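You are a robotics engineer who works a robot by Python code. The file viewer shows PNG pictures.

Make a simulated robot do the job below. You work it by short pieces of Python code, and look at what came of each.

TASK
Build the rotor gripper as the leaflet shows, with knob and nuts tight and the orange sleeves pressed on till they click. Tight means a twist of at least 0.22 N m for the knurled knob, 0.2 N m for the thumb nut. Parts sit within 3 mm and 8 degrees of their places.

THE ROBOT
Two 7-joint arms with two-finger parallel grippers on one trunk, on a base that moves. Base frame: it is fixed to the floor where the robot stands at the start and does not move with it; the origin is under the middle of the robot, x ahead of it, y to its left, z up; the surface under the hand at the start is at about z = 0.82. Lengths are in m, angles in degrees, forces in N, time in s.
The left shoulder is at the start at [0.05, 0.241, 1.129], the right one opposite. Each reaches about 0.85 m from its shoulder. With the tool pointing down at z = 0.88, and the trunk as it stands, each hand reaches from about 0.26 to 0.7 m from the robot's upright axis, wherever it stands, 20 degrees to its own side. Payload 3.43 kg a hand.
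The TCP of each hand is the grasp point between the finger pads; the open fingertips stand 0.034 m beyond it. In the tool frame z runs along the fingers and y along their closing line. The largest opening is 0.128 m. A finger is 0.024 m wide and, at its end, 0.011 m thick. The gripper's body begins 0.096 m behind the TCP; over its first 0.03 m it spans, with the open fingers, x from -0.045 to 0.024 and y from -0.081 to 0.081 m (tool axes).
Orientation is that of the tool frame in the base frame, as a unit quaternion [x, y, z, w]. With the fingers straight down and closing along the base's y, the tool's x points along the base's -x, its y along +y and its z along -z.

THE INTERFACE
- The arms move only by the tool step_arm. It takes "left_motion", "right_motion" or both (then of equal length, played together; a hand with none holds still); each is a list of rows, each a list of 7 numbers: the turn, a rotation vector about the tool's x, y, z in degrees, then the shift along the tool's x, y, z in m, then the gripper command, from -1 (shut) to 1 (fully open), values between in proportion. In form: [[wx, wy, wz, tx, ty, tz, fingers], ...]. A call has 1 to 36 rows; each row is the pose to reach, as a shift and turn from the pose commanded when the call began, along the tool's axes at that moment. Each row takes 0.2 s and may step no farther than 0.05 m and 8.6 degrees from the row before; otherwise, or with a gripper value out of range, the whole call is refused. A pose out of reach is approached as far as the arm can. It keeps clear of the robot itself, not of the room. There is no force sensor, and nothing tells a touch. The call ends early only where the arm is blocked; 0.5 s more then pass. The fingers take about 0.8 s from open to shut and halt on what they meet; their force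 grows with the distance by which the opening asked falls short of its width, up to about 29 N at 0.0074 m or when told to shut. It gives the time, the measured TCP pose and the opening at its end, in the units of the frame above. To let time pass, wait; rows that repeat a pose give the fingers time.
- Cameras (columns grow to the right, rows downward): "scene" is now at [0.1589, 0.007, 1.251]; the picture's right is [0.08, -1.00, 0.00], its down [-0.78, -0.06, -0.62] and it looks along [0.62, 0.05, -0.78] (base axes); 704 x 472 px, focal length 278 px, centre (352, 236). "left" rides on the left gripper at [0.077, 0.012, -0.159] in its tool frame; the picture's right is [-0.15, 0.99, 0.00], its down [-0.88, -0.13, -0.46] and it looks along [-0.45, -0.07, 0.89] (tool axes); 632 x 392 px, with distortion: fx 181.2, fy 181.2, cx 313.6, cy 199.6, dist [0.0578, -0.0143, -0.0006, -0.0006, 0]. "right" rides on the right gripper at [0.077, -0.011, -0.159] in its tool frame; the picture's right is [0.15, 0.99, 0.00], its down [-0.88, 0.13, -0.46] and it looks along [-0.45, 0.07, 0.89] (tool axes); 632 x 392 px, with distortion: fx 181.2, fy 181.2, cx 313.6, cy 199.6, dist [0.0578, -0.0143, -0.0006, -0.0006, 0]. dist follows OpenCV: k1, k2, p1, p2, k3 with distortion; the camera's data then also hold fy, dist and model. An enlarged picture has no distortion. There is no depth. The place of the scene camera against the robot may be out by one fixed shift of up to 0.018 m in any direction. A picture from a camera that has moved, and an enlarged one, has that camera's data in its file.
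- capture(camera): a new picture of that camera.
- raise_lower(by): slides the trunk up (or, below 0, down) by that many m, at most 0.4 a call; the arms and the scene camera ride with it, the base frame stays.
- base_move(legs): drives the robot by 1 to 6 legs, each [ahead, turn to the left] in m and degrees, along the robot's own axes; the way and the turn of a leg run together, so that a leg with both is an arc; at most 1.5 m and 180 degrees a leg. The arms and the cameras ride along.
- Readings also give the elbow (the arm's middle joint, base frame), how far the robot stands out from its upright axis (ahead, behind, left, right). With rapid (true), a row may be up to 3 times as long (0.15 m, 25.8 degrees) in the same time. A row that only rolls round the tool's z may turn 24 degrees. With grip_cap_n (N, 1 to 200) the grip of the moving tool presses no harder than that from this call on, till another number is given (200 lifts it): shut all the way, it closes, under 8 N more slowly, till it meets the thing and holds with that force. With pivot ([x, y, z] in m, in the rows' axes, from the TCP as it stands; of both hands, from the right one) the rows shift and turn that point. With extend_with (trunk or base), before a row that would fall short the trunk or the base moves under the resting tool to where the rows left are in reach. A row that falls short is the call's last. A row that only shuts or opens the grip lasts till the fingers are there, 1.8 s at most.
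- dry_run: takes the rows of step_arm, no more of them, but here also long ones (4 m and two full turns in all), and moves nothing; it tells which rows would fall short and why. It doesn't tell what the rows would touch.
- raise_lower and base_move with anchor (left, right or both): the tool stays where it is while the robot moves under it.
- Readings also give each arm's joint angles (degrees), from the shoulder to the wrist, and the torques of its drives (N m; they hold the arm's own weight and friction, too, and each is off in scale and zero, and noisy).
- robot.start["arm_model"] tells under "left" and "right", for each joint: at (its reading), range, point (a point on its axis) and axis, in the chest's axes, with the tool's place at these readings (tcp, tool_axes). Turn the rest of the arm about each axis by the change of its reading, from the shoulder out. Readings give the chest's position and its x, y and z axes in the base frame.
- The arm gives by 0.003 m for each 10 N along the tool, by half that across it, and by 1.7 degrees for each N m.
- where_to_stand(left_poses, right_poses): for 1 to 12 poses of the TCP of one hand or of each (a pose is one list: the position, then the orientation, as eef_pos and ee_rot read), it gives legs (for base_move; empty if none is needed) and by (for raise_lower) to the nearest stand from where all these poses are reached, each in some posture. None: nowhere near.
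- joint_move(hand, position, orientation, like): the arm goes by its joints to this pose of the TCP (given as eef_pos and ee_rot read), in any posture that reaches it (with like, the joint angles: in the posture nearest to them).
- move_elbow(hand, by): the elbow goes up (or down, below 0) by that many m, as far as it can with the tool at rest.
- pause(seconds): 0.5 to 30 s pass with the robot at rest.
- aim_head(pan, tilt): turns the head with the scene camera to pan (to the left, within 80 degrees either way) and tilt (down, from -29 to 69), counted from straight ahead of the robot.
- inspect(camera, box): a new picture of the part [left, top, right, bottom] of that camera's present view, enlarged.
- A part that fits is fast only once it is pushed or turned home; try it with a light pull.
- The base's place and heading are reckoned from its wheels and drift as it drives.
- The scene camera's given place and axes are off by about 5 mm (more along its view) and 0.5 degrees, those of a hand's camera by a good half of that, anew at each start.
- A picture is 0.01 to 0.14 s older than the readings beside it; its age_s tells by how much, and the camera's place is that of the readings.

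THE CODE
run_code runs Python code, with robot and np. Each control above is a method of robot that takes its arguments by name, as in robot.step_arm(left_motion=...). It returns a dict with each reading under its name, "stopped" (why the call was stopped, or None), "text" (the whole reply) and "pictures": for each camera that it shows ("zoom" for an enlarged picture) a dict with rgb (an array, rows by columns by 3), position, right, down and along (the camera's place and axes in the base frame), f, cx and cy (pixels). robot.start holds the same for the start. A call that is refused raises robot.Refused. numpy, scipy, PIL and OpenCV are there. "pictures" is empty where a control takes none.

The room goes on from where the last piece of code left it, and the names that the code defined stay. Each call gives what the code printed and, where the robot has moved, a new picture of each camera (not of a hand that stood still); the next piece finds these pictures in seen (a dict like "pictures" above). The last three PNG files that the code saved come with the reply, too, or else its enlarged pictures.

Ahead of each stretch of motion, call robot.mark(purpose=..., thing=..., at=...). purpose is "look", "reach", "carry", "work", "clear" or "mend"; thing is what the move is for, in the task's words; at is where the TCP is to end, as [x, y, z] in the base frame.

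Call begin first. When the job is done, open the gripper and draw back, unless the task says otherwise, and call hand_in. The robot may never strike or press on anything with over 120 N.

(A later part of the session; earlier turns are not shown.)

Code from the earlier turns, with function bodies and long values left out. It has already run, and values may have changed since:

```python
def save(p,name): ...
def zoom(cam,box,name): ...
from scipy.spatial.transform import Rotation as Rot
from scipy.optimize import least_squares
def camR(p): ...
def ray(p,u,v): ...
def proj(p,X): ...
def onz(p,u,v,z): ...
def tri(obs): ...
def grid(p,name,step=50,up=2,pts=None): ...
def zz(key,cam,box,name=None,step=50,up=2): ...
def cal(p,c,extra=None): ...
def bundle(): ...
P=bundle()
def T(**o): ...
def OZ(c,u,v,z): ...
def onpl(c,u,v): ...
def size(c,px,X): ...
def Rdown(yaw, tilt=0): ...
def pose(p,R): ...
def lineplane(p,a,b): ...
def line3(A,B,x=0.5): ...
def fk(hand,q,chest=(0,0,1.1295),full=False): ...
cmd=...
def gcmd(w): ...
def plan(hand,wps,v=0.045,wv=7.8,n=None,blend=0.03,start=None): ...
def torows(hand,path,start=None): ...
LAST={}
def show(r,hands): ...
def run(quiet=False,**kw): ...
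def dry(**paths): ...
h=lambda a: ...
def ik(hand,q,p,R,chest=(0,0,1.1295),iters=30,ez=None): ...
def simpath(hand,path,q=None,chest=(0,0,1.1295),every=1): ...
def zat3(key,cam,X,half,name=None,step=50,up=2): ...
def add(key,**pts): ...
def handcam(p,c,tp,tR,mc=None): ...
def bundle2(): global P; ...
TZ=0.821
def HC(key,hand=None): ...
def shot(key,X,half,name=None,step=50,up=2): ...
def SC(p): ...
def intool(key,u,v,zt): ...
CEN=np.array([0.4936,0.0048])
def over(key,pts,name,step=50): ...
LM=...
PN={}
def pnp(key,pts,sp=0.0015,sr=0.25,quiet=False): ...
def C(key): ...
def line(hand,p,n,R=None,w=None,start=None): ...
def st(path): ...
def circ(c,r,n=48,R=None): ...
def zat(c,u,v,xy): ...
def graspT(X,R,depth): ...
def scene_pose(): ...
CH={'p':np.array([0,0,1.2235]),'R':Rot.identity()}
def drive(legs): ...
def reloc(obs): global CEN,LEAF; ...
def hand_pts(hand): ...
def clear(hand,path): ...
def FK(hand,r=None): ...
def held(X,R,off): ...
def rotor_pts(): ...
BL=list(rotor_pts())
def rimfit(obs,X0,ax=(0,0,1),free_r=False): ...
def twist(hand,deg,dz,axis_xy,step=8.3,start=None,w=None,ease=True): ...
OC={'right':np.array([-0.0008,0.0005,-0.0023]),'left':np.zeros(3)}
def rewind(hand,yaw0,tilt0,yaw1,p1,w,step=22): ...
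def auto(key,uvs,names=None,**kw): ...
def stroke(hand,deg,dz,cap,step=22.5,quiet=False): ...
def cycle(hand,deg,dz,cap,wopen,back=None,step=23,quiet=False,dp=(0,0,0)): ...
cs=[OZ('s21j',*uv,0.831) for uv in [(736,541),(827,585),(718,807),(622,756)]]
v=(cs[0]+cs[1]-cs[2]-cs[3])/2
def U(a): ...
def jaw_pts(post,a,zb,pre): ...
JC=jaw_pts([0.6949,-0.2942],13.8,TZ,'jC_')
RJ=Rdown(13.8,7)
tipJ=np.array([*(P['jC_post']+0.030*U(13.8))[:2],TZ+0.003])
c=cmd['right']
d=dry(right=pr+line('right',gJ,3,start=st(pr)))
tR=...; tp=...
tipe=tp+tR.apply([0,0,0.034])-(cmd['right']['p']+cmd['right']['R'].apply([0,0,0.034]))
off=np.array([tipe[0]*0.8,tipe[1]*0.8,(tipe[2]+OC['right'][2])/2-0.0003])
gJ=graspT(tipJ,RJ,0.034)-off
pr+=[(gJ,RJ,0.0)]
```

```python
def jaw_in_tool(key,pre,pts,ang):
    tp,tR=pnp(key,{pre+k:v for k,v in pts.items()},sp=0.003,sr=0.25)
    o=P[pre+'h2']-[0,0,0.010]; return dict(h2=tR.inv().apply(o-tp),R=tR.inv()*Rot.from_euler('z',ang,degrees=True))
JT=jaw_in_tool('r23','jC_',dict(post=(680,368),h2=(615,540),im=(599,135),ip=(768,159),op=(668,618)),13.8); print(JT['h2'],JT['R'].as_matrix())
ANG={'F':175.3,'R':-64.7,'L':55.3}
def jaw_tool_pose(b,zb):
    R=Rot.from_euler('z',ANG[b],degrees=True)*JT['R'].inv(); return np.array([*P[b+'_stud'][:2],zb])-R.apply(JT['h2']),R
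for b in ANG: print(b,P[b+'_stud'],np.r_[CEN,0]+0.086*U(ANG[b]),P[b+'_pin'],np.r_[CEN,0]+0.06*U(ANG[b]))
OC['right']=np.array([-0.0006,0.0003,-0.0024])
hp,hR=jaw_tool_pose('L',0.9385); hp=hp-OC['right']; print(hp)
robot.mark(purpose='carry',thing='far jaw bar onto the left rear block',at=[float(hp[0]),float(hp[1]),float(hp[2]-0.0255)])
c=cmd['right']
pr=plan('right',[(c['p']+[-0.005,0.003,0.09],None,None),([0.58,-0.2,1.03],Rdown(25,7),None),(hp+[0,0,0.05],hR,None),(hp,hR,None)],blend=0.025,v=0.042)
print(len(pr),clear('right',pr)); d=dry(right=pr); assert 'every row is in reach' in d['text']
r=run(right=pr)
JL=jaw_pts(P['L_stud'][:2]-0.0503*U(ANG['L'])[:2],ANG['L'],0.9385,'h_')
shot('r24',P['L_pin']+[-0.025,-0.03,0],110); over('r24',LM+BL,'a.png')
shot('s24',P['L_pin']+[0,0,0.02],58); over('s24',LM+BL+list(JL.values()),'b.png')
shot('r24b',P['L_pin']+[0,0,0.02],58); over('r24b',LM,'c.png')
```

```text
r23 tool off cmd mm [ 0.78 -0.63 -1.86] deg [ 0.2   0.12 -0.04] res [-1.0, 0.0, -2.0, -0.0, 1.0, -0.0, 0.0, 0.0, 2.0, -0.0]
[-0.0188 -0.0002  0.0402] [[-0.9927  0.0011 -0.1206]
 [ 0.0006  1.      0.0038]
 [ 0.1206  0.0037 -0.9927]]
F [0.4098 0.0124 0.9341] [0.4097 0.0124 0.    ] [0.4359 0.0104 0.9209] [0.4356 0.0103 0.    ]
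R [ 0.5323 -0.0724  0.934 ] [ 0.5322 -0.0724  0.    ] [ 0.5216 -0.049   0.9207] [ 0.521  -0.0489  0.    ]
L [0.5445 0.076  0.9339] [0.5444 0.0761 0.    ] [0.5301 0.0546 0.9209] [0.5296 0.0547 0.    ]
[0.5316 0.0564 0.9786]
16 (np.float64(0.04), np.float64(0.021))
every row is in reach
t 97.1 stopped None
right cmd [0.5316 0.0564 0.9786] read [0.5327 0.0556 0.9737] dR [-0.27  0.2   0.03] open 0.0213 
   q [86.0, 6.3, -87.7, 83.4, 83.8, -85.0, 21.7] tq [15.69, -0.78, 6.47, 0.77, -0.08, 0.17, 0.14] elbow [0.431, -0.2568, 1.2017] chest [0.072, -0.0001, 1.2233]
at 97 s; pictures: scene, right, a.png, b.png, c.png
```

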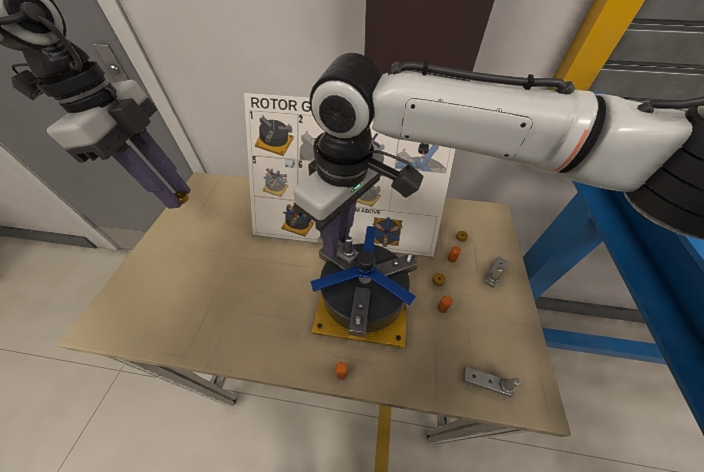

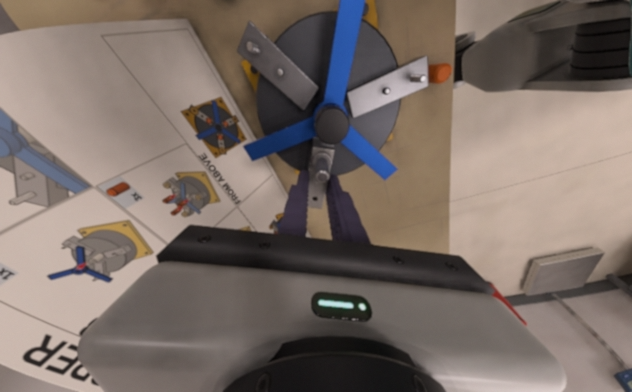

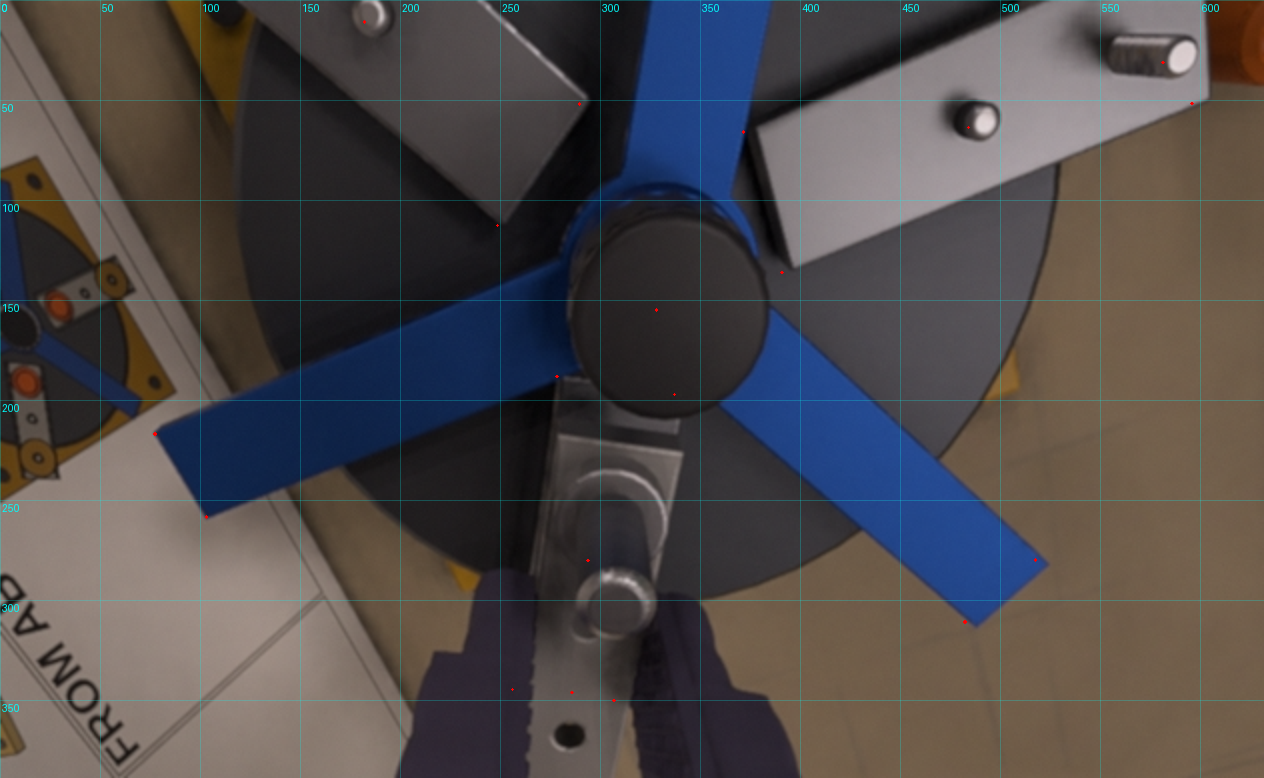

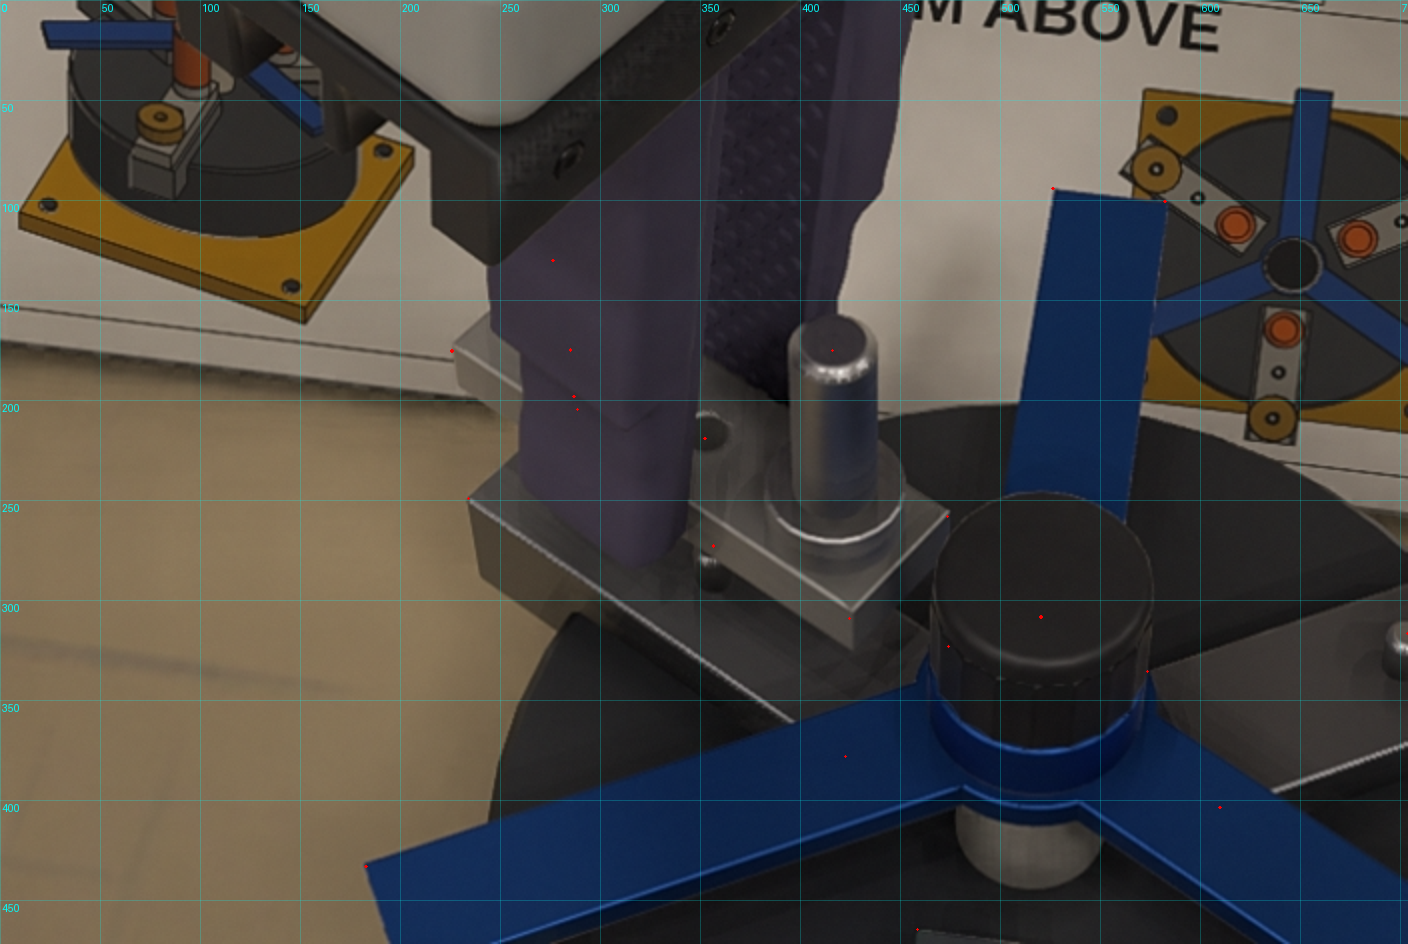

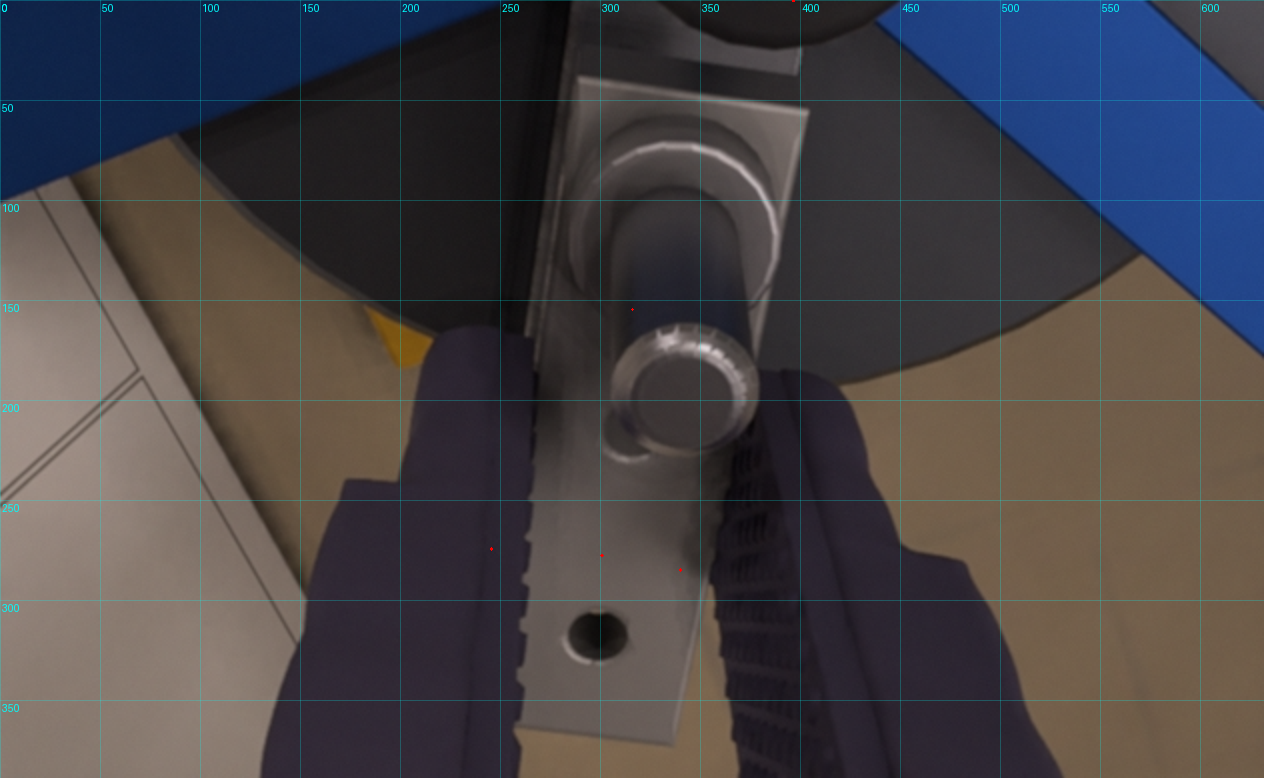

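```python
JM={k[1:]:v for k,v in jaw_pts([0,0],0,0,'m').items()}
def jawfit(obs,b,zb):
    X0=np.array([*P[b+'_stud'][:2],zb]); R0=Rot.from_euler('z',ANG[b],degrees=True); h2=JM['h2']-[0,0,0.01]
    def W(x,v): return X0+x[:3]+(R0*Rot.from_rotvec(x[3:])).apply(v-h2)
    def res(x): return np.concatenate([proj(C(c),W(x,JM[k]))*2-np.array(uv) for c,d in obs.items() for k,uv in d.items()]+[x[3:5]/np.radians(1.0)])
    s=least_squares(res,np.zeros(6),x_scale=0.001,loss='soft_l1',f_scale=1.5); x=s.x
    e2=W(x,h2)-P[b+'_stud']; pin=np.r_[P[b+'_stud'][:2]-0.026*U(ANG[b])[:2],0.921]; e1=W(x,JM['h1']-[0,0,0.01])-pin
    print('stud hole - stud top mm',(e2*1000).round(2),'pin hole - pin top',(e1*1000).round(2),'roll,pitch,yaw',np.degrees(x[3:]).round(2),'res',s.fun.round(0).tolist())
    return x,e2,e1
tp,tR=auto('r24',[(369,16),(588,99),(503,222),(757,129),(793,268),(984,122),(1183,56),(1208,97),(156,431),(208,518),(1048,565),(976,628)]); PN['r24b']=PN['r24']
x,e2,e1=jawfit({'r24b':dict(post=(682,400),h2=(595,636),im=(578,78),ip=(809,111),op=(674,746)),'s24':dict(post=(833,341),ip=(852,610),im=(949,511),op=(454,345),h1=(705,431))},'L',0.9385)
print('by grip',(tp+tR.apply(JT['h2'])-P['L_stud'])*1000)
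```

```text
['R_pin', 'R_in', 'R_if', 'F_iR', 'F_iL', 'F_pin', 'F_stud', 'F_oL', 'bl_cm', 'bl_cp', 'bl_ap', 'bl_am']
r24 tool off cmd mm [ 1.41  0.39 -2.89] deg [-0.12 -0.17  0.05] res [0.0, -1.0, -1.0, -0.0, 1.0, 0.0, -3.0, -2.0, -1.0, 2.0, -1.0, 1.0, -0.0, 1.0, 3.0, 2.0, 0.0, 2.0, -0.0, -1.0, 1.0, -2.0, 1.0, -3.0]
stud hole - stud top mm [1.95 0.18 3.73] pin hole - pin top [ 1.98  0.16 16.69] roll,pitch,yaw [0.32 0.06 0.07] res [1.0, -2.0, 2.0, -2.0, -0.0, 0.0, -0.0, 2.0, -0.0, -4.0, 1.0, -0.0, -2.0, -1.0, -1.0, -3.0, -0.0, -1.0, 1.0, -0.0, 0.0, 0.0]
by grip [2.1033 0.0277 4.0833]
at 97 s; pictures: none, as the robot has not moved
```

```python
p0=cmd['right']['p']+[-0.0018,-0.0001,0]
pr=line('right',p0+[0,0,-0.0015],1); pr+=line('right',p0+[0,0,-0.007],3,start=st(pr))
r=run(right=pr)
JL=jaw_pts(P['L_stud'][:2]-0.0503*U(ANG['L'])[:2],ANG['L'],0.931,'h_')
shot('r25',P['L_pin']+[-0.025,-0.03,0],110); over('r25',LM+BL,'a.png')
shot('s25',P['L_pin']+[0,0,0.02],58); over('s25',LM+BL+list(JL.values()),'b.png')
shot('r25b',P['L_pin']+[0,0,0.02],58); over('r25b',LM,'c.png')
```

```text
t 98.4 stopped None
right cmd [0.5298 0.0563 0.9716] read [0.5323 0.0558 0.9681] dR [0.05 0.1  0.22] open 0.0213 
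   q [86.2, 6.4, -88.6, 84.1, 83.8, -84.2, 22.6] tq [14.73, -2.19, 6.15, 1.12, 0.51, 0.33, 0.09] elbow [0.4345, -0.2544, 1.2017] chest [0.0727, 0.0017, 1.2209]
at 98 s; pictures: scene, right, a.png, b.png, c.png
```

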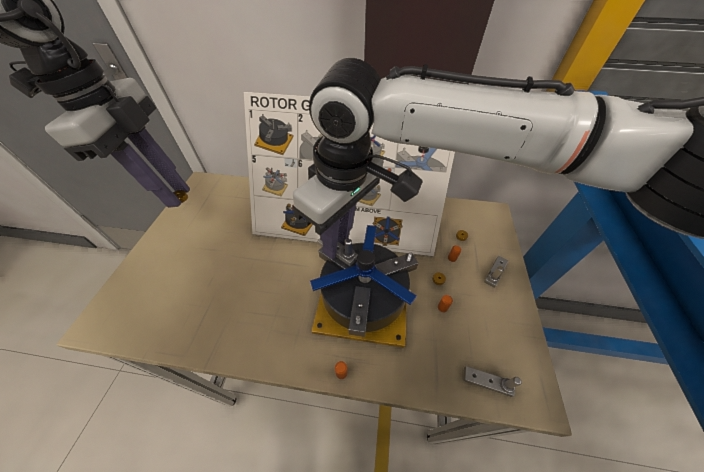

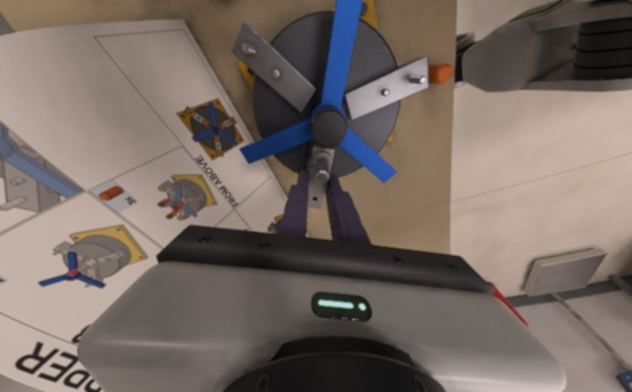

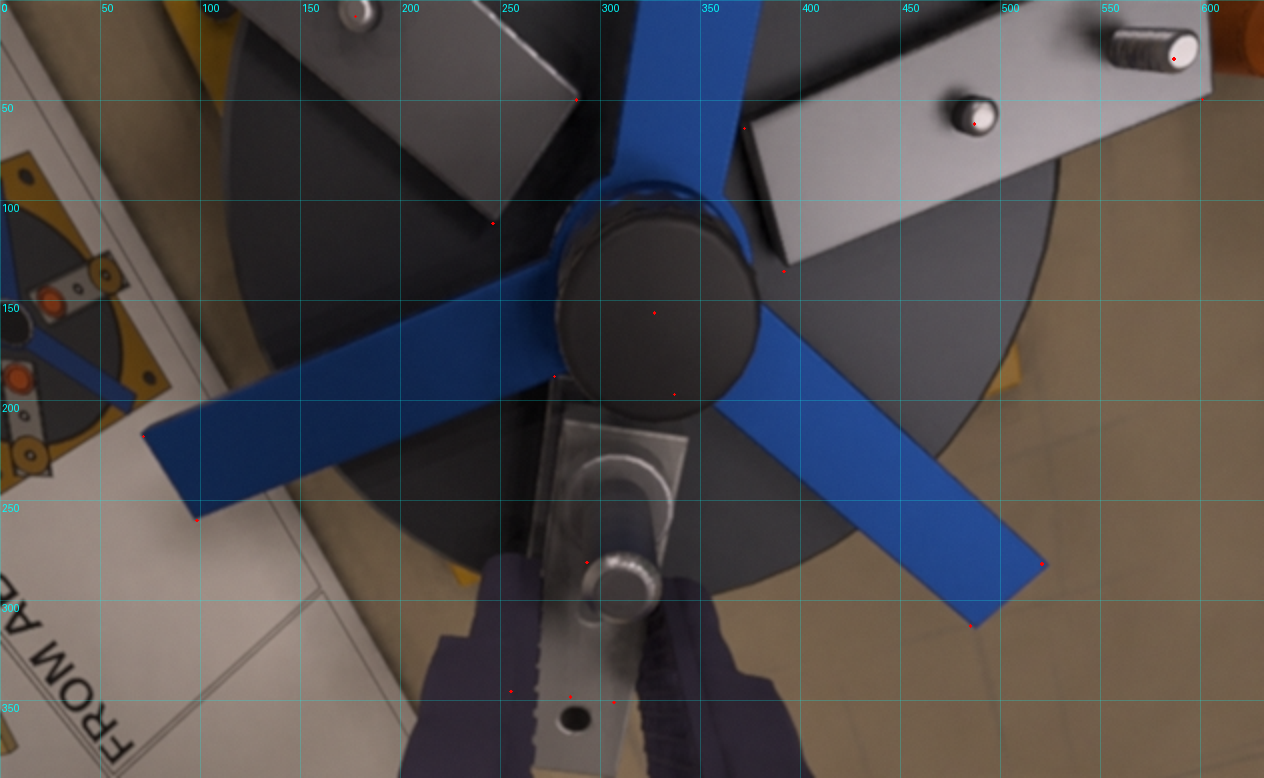

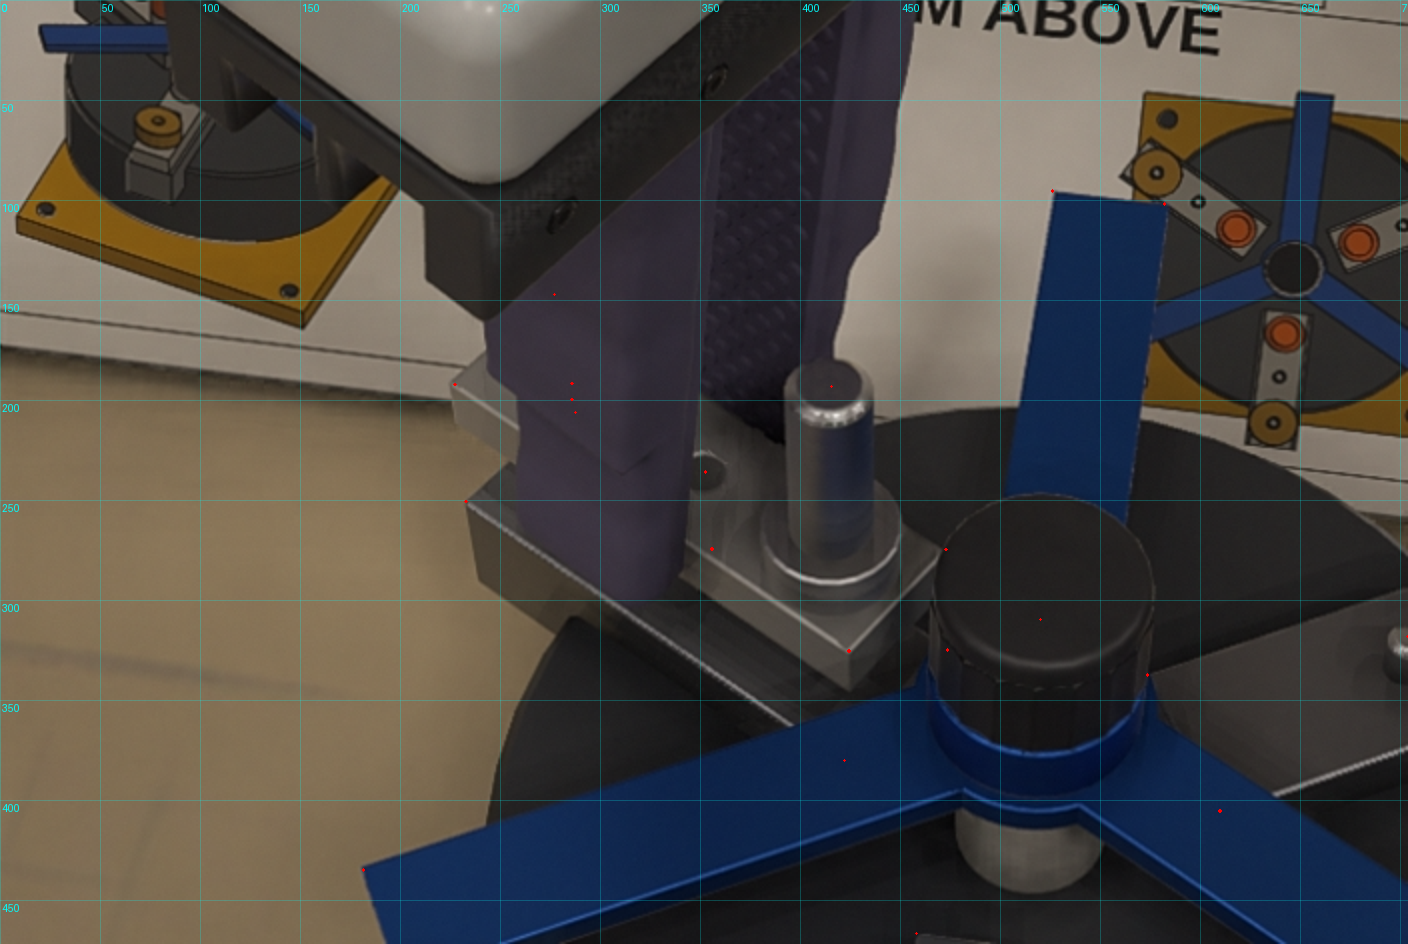

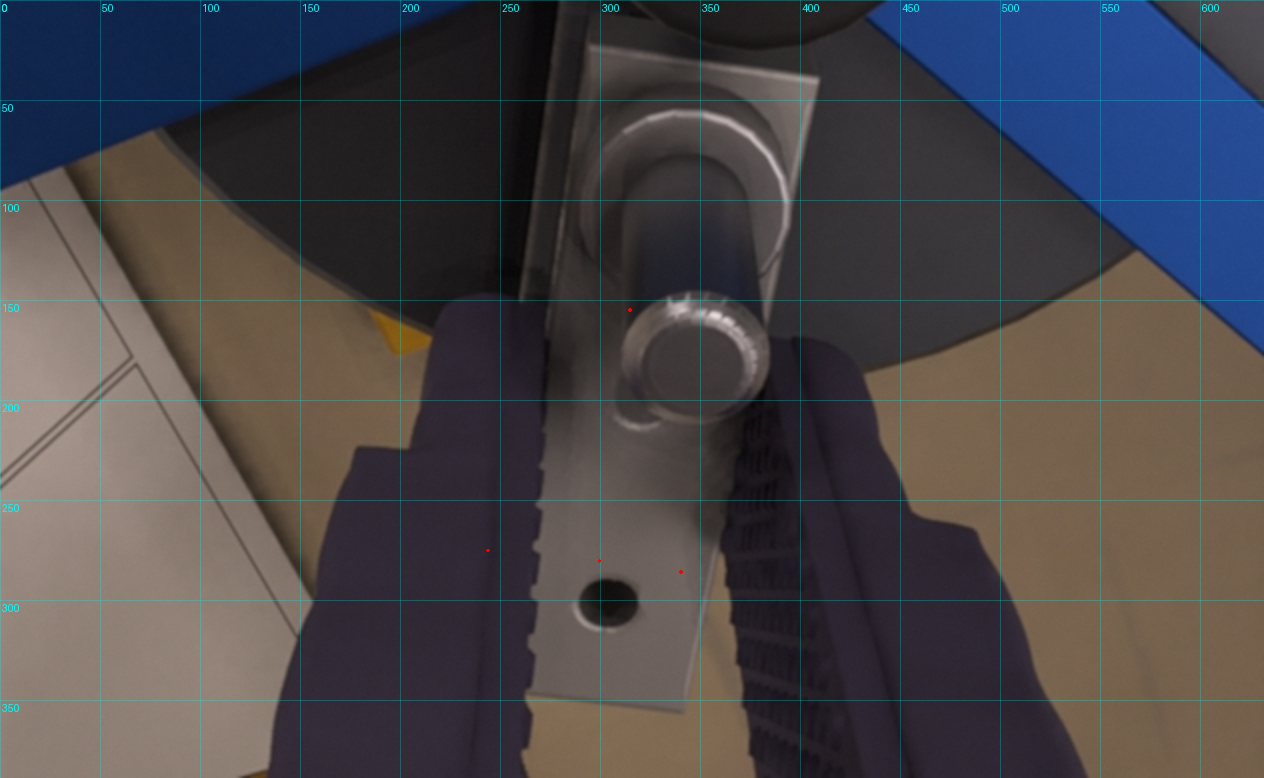

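```python
tp,tR=auto('r25',[(357,11),(578,96),(494,220),(750,123),(788,265),(982,118),(1184,50),(1211,93),(142,433),(196,520),(1048,566),(975,629)]); PN['r25b']=PN['r25']
x,e2,e1=jawfit({'r25b':dict(post=(692,367),h2=(606,604),im=(589,45),ip=(819,78),op=(684,713)),'s25':dict(post=(829,383),ip=(848,650),op=(451,385),h1=(702,471))},'L',0.931)
print('by grip',(tp+tR.apply(JT['h2'])-P['L_stud'])*1000)
```

```text
['R_pin', 'R_in', 'R_if', 'F_iR', 'F_iL', 'F_pin', 'F_stud', 'F_oL', 'bl_cm', 'bl_cp', 'bl_ap', 'bl_am']
r25 tool off cmd mm [ 0.66  0.78 -1.64] deg [-0.2  -0.15 -0.06] res [-2.0, -1.0, 1.0, -1.0, 1.0, -0.0, -2.0, 0.0, -0.0, 3.0, -1.0, 1.0, -0.0, 1.0, 1.0, 1.0, 0.0, 1.0, -0.0, -1.0, 1.0, -2.0, 1.0, -3.0]
stud hole - stud top mm [-0.58  0.35 -1.89] pin hole - pin top [-0.58  0.35 11.09] roll,pitch,yaw [ 0.34  0.12 -0.  ] res [1.0, -1.0, 1.0, -2.0, -1.0, 1.0, 0.0, 3.0, 1.0, -4.0, 1.0, -0.0, -2.0, -1.0, 0.0, -2.0, 0.0, -1.0, 0.0, 0.0]
by grip [-0.4214  0.2326 -1.7019]
at 98 s; pictures: none, as the robot has not moved
```

```python
p0=cmd['right']['p']+[0.0006,-0.0004,0]
pr=line('right',p0+[0,0,-0.0005],1); pr+=line('right',p0+[0,0,-0.0125],4,start=st(pr)); pr+=line('right',p0+[0,0,-0.0178],2,start=st(pr))
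r=run(right=pr)
JL=jaw_pts(P['L_stud'][:2]-0.0503*U(ANG['L'])[:2],ANG['L'],0.913,'h_')
shot('s26',P['L_pin']+[0,0,0.02],58); over('s26',LM+BL+list(JL.values()),'b.png')
shot('r26b',P['L_pin']+[0,0,0.005],58); over('r26b',LM,'c.png')
```

```text
t 100.0 stopped None
right cmd [0.5304 0.0559 0.9538] read [0.5313 0.0566 0.95  ] dR [0.21 0.05 0.21] open 0.0213 
   q [84.5, 6.5, -89.7, 84.1, 82.1, -82.7, 22.7] tq [14.87, -1.25, 6.11, 1.19, 0.59, 0.08, 0.14] elbow [0.4319, -0.2562, 1.1901] chest [0.073, 0.0018, 1.2209]
at 100 s; pictures: scene, right, b.png, c.png
```

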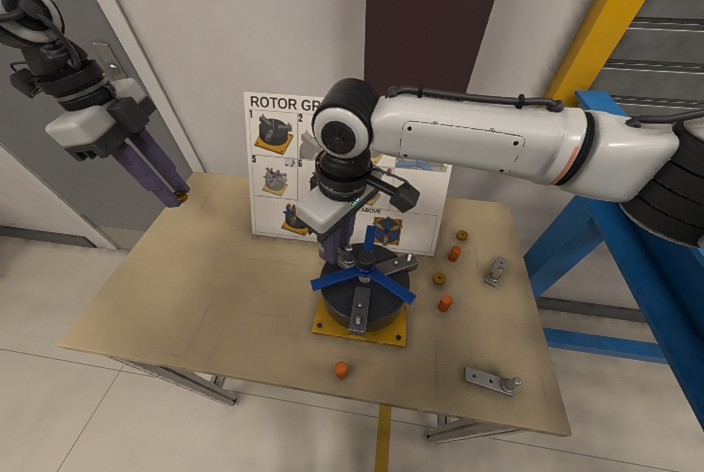

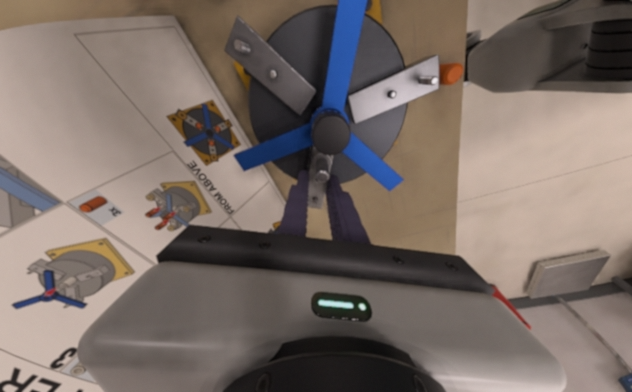

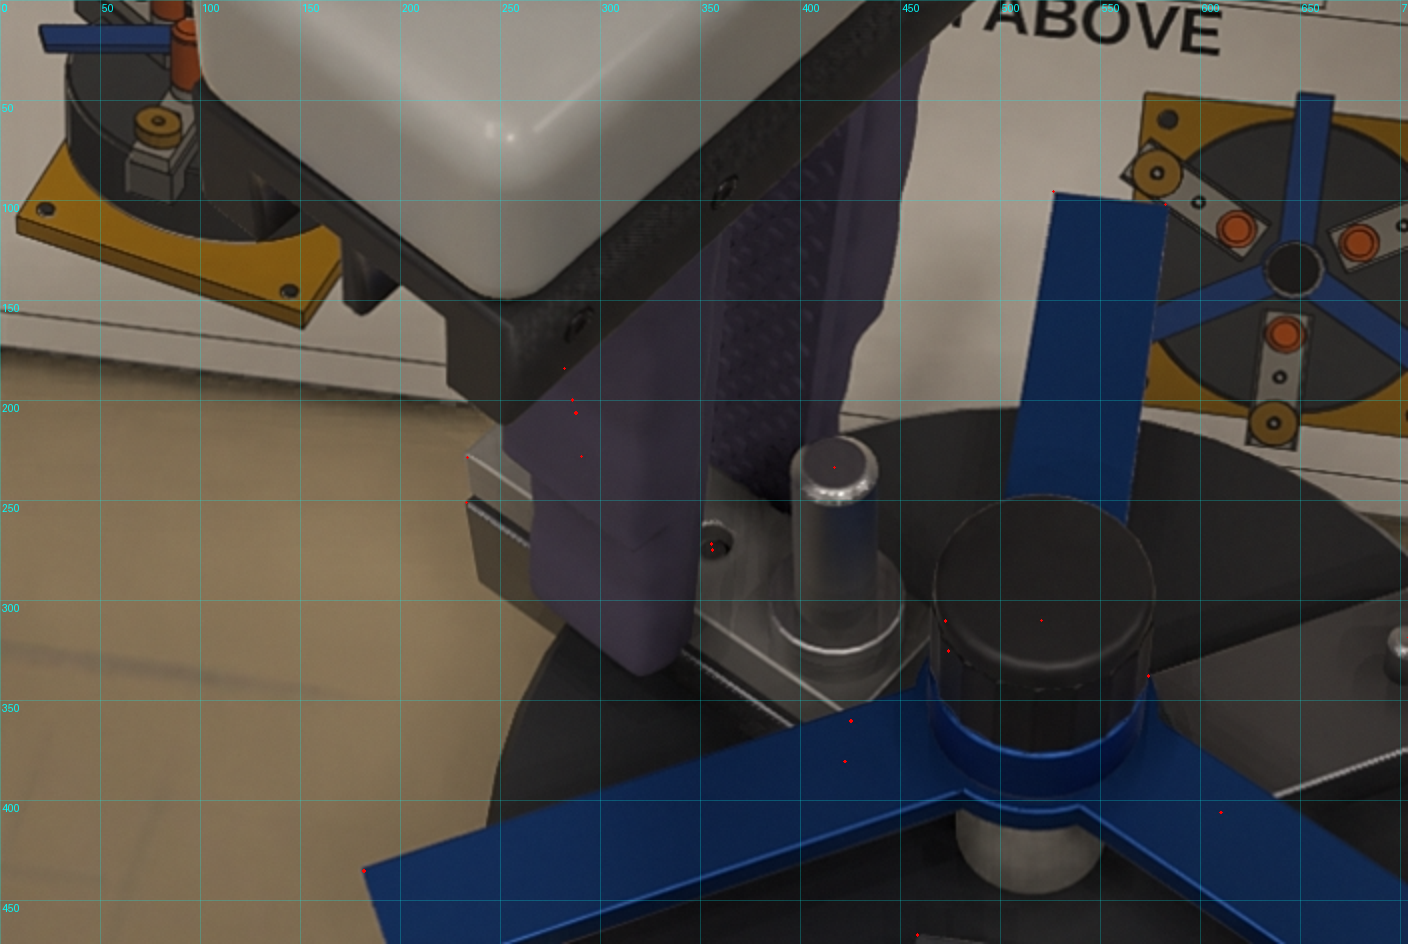

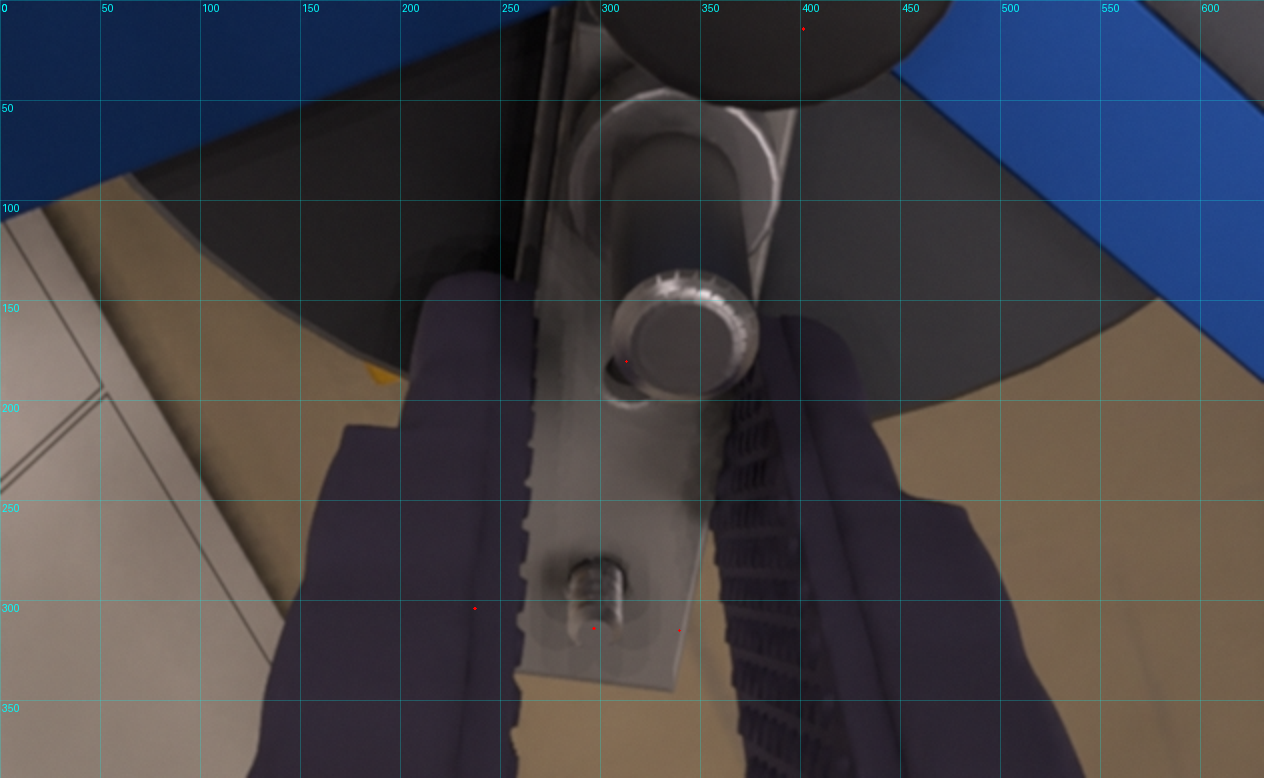

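```python
JB=jaw_pts([0.5538,-0.2596],-33.4,TZ,'jB_'); P.update(JB)
RJ=Rdown(-33.4); tipJ=np.array([*(P['jB_post']+0.030*U(-33.4))[:2],TZ+0.0025]); gJ=graspT(tipJ,RJ,0.034)-OC['right']
c=cmd['right']; pr=[(c['p'],c['R'],0.034)]
pr+=plan('right',[(c['p']+[0,0,0.075],None,0.038),([0.565,-0.2,1.02],Rdown(-15,0),0.044),(gJ+[0,0,0.09],RJ,0.044),(gJ+[0,0,0.045],RJ,0.044)],blend=0.02,start=st(pr))
full=pr+line('right',gJ,3,start=st(pr)); print(len(pr),clear('right',full)); d=dry(right=full)
def chest(): return np.array([CH['p'][0],CH['p'][1],LAST['r']['chest position'][2]])
q=simpath('right',full,chest=chest(),every=4)
```

```text
17 (np.float64(0.076), np.float64(0.019))
every row is in reach
0 [0.5304 0.0559 0.9538] [ 85.   7. -89.  84.  82. -83.  23.] elbow [ 0.432 -0.257  1.193] 0.0
4 [0.5361 0.0134 1.0273] [ 91.  13. -84.  89.  89. -91.  32.] elbow [ 0.429 -0.29   1.23 ] 0.0
8 [ 0.5513 -0.0988  1.0235] [ 91.  29. -84.  95.  90. -93.  54.] elbow [ 0.404 -0.371  1.228] 0.0
12 [ 0.5674 -0.2125  1.0083] [ 90.  42. -85.  94.  90. -94.  69.] elbow [ 0.365 -0.434  1.221] 0.0
16 [ 0.5794 -0.2764  0.9049] [ 80.  48. -89.  88.  83. -83.  74.] elbow [ 0.342 -0.456  1.181] 0.0
19 [ 0.5794 -0.2764  0.8599] [ 75.  46. -91.  86.  81. -78.  74.] elbow [ 0.344 -0.451  1.163] 0.0
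at 100 s; pictures: scene
```

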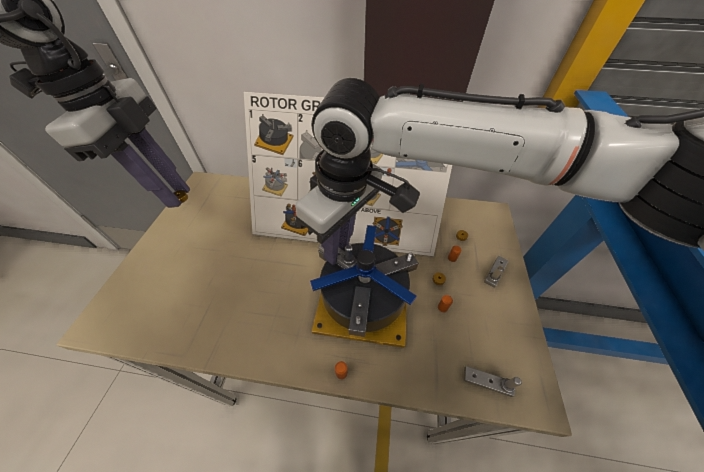

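```python
robot.mark(purpose='clear',thing='first jaw bar',at=[float(x) for x in c['p']+[0,0,0.075]])
robot.mark(purpose='reach',thing='middle jaw bar',at=[float(x) for x in gJ])
r=run(right=pr)
shot('r27',P['jB_h1']+[0,0.02,0],85); over('r27',list(JB)+['nutB','slB','nutA','slA'],'a.png')
shot('s27',[0.52,0.04,0.93],70); over('s27',LM+BL+list(JL.values()),'b.png')
```

```text
t 104.5 stopped None
right cmd [ 0.5794 -0.2764  0.9049] read [ 0.5795 -0.2753  0.9004] dR [0.14 0.08 0.32] open 0.0433 
   q [78.5, 47.2, -89.1, 87.7, 82.5, -82.5, 74.6] tq [15.24, 0.31, 6.15, 0.58, 0.09, -0.06, 0.1] elbow [0.3418, -0.4537, 1.1787] chest [0.0713, 0.0001, 1.2234]
at 105 s; pictures: scene, right, a.png, b.png
```

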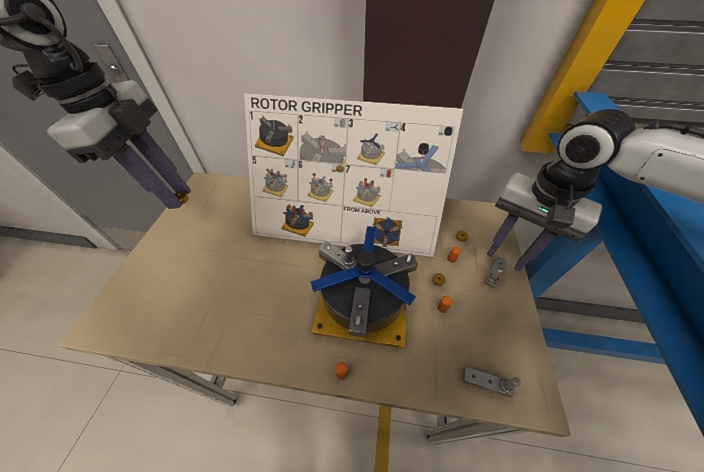

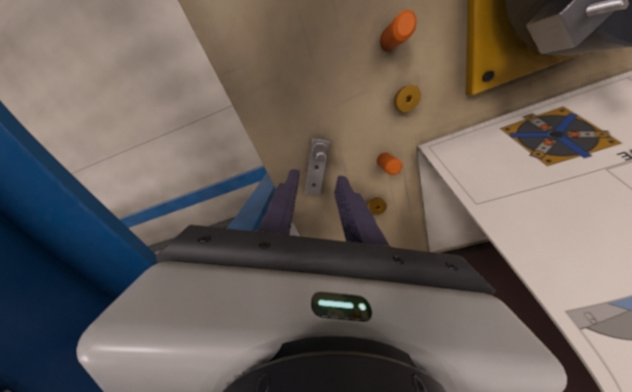

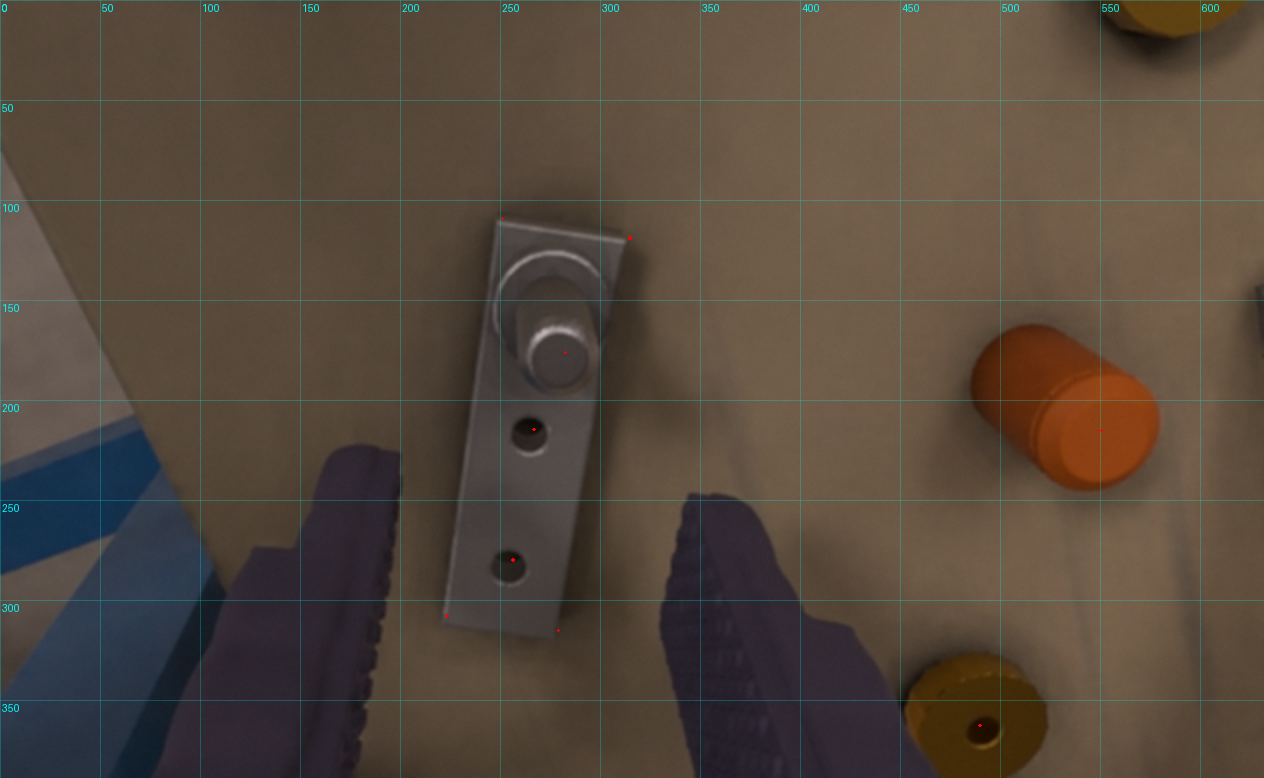

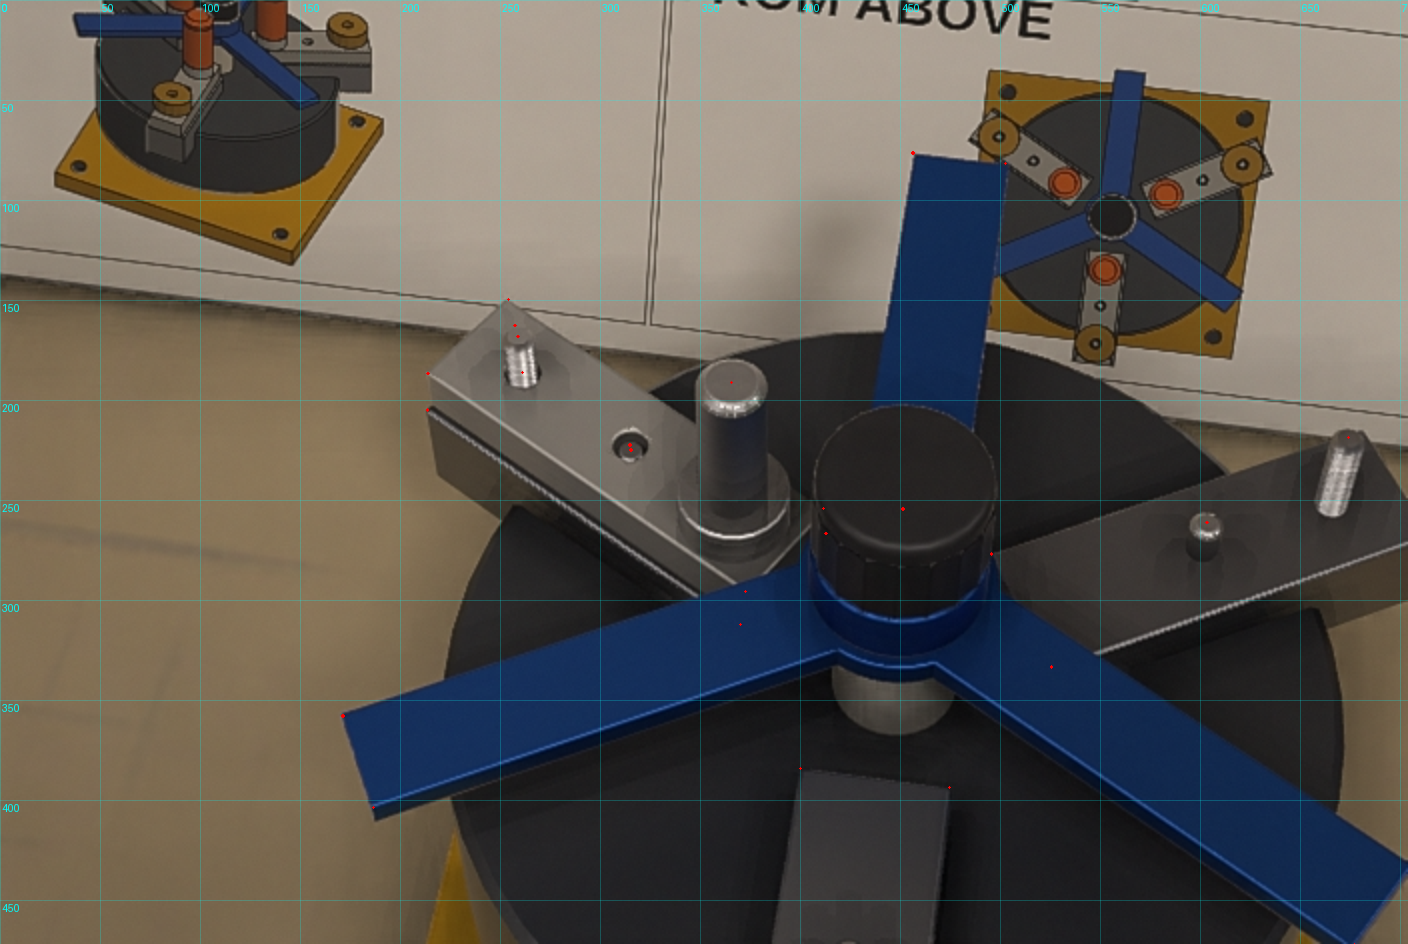

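```python
P.update(jaw_pts(P['L_stud'][:2]-0.0503*U(ANG['L'])[:2],ANG['L'],0.913,'JL_'))
def tiperr(hand,tp,tR): 
    e=tp+tR.apply([0,0,0.034])-(cmd[hand]['p']+cmd[hand]['R'].apply([0,0,0.034])); print('tip err',e*1000); return e
tp,tR=pnp('r27',dict(jB_post=(560,359),jB_h1=(529,436),jB_h2=(508,567),jB_im=(498,221),jB_ip=(626,240),jB_om=(442,622),jB_op=(555,638),nutB=(983,731),slB=(1103,436)),sp=0.003,sr=0.3)
tipe=tiperr('right',tp,tR)
off=np.array([tipe[0]*0.7,tipe[1]*0.7,(tipe[2]+OC['right'][2])/2-0.0002])
gJ=graspT(tipJ,RJ,0.034)-off
pr=plan('right',[(gJ,RJ,0.038)],v=0.015); pr+=[(gJ,RJ,0.0)]
r=run(right=pr)
shot('r28',P['jB_h1'],80); over('r28',list(JB)+['nutB','slB'],'a.png')
```

```text
r27 tool off cmd mm [ 0.25  0.85 -3.2 ] deg [-0.04 -0.11 -0.14] res [0.0, -0.0, 0.0, -1.0, 1.0, -0.0, -1.0, 1.0, -0.0, 1.0, 0.0, 1.0, -0.0, -1.0, -2.0, 1.0, 1.0, -0.0]
tip err [ 0.3155  0.8265 -3.2034]
t 106.6 stopped None
right cmd [ 0.5786 -0.2767  0.8605] read [ 0.5804 -0.2764  0.8583] dR [0.18 0.19 0.32] open 0.0213 
   q [75.7, 46.0, -92.2, 85.0, 81.1, -77.1, 73.8] tq [14.99, 0.58, 6.01, 0.51, 0.1, 0.01, 0.05] elbow [0.3455, -0.4521, 1.1618] chest [0.0728, 0.001, 1.2221]
at 107 s; pictures: scene, right, a.png
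```

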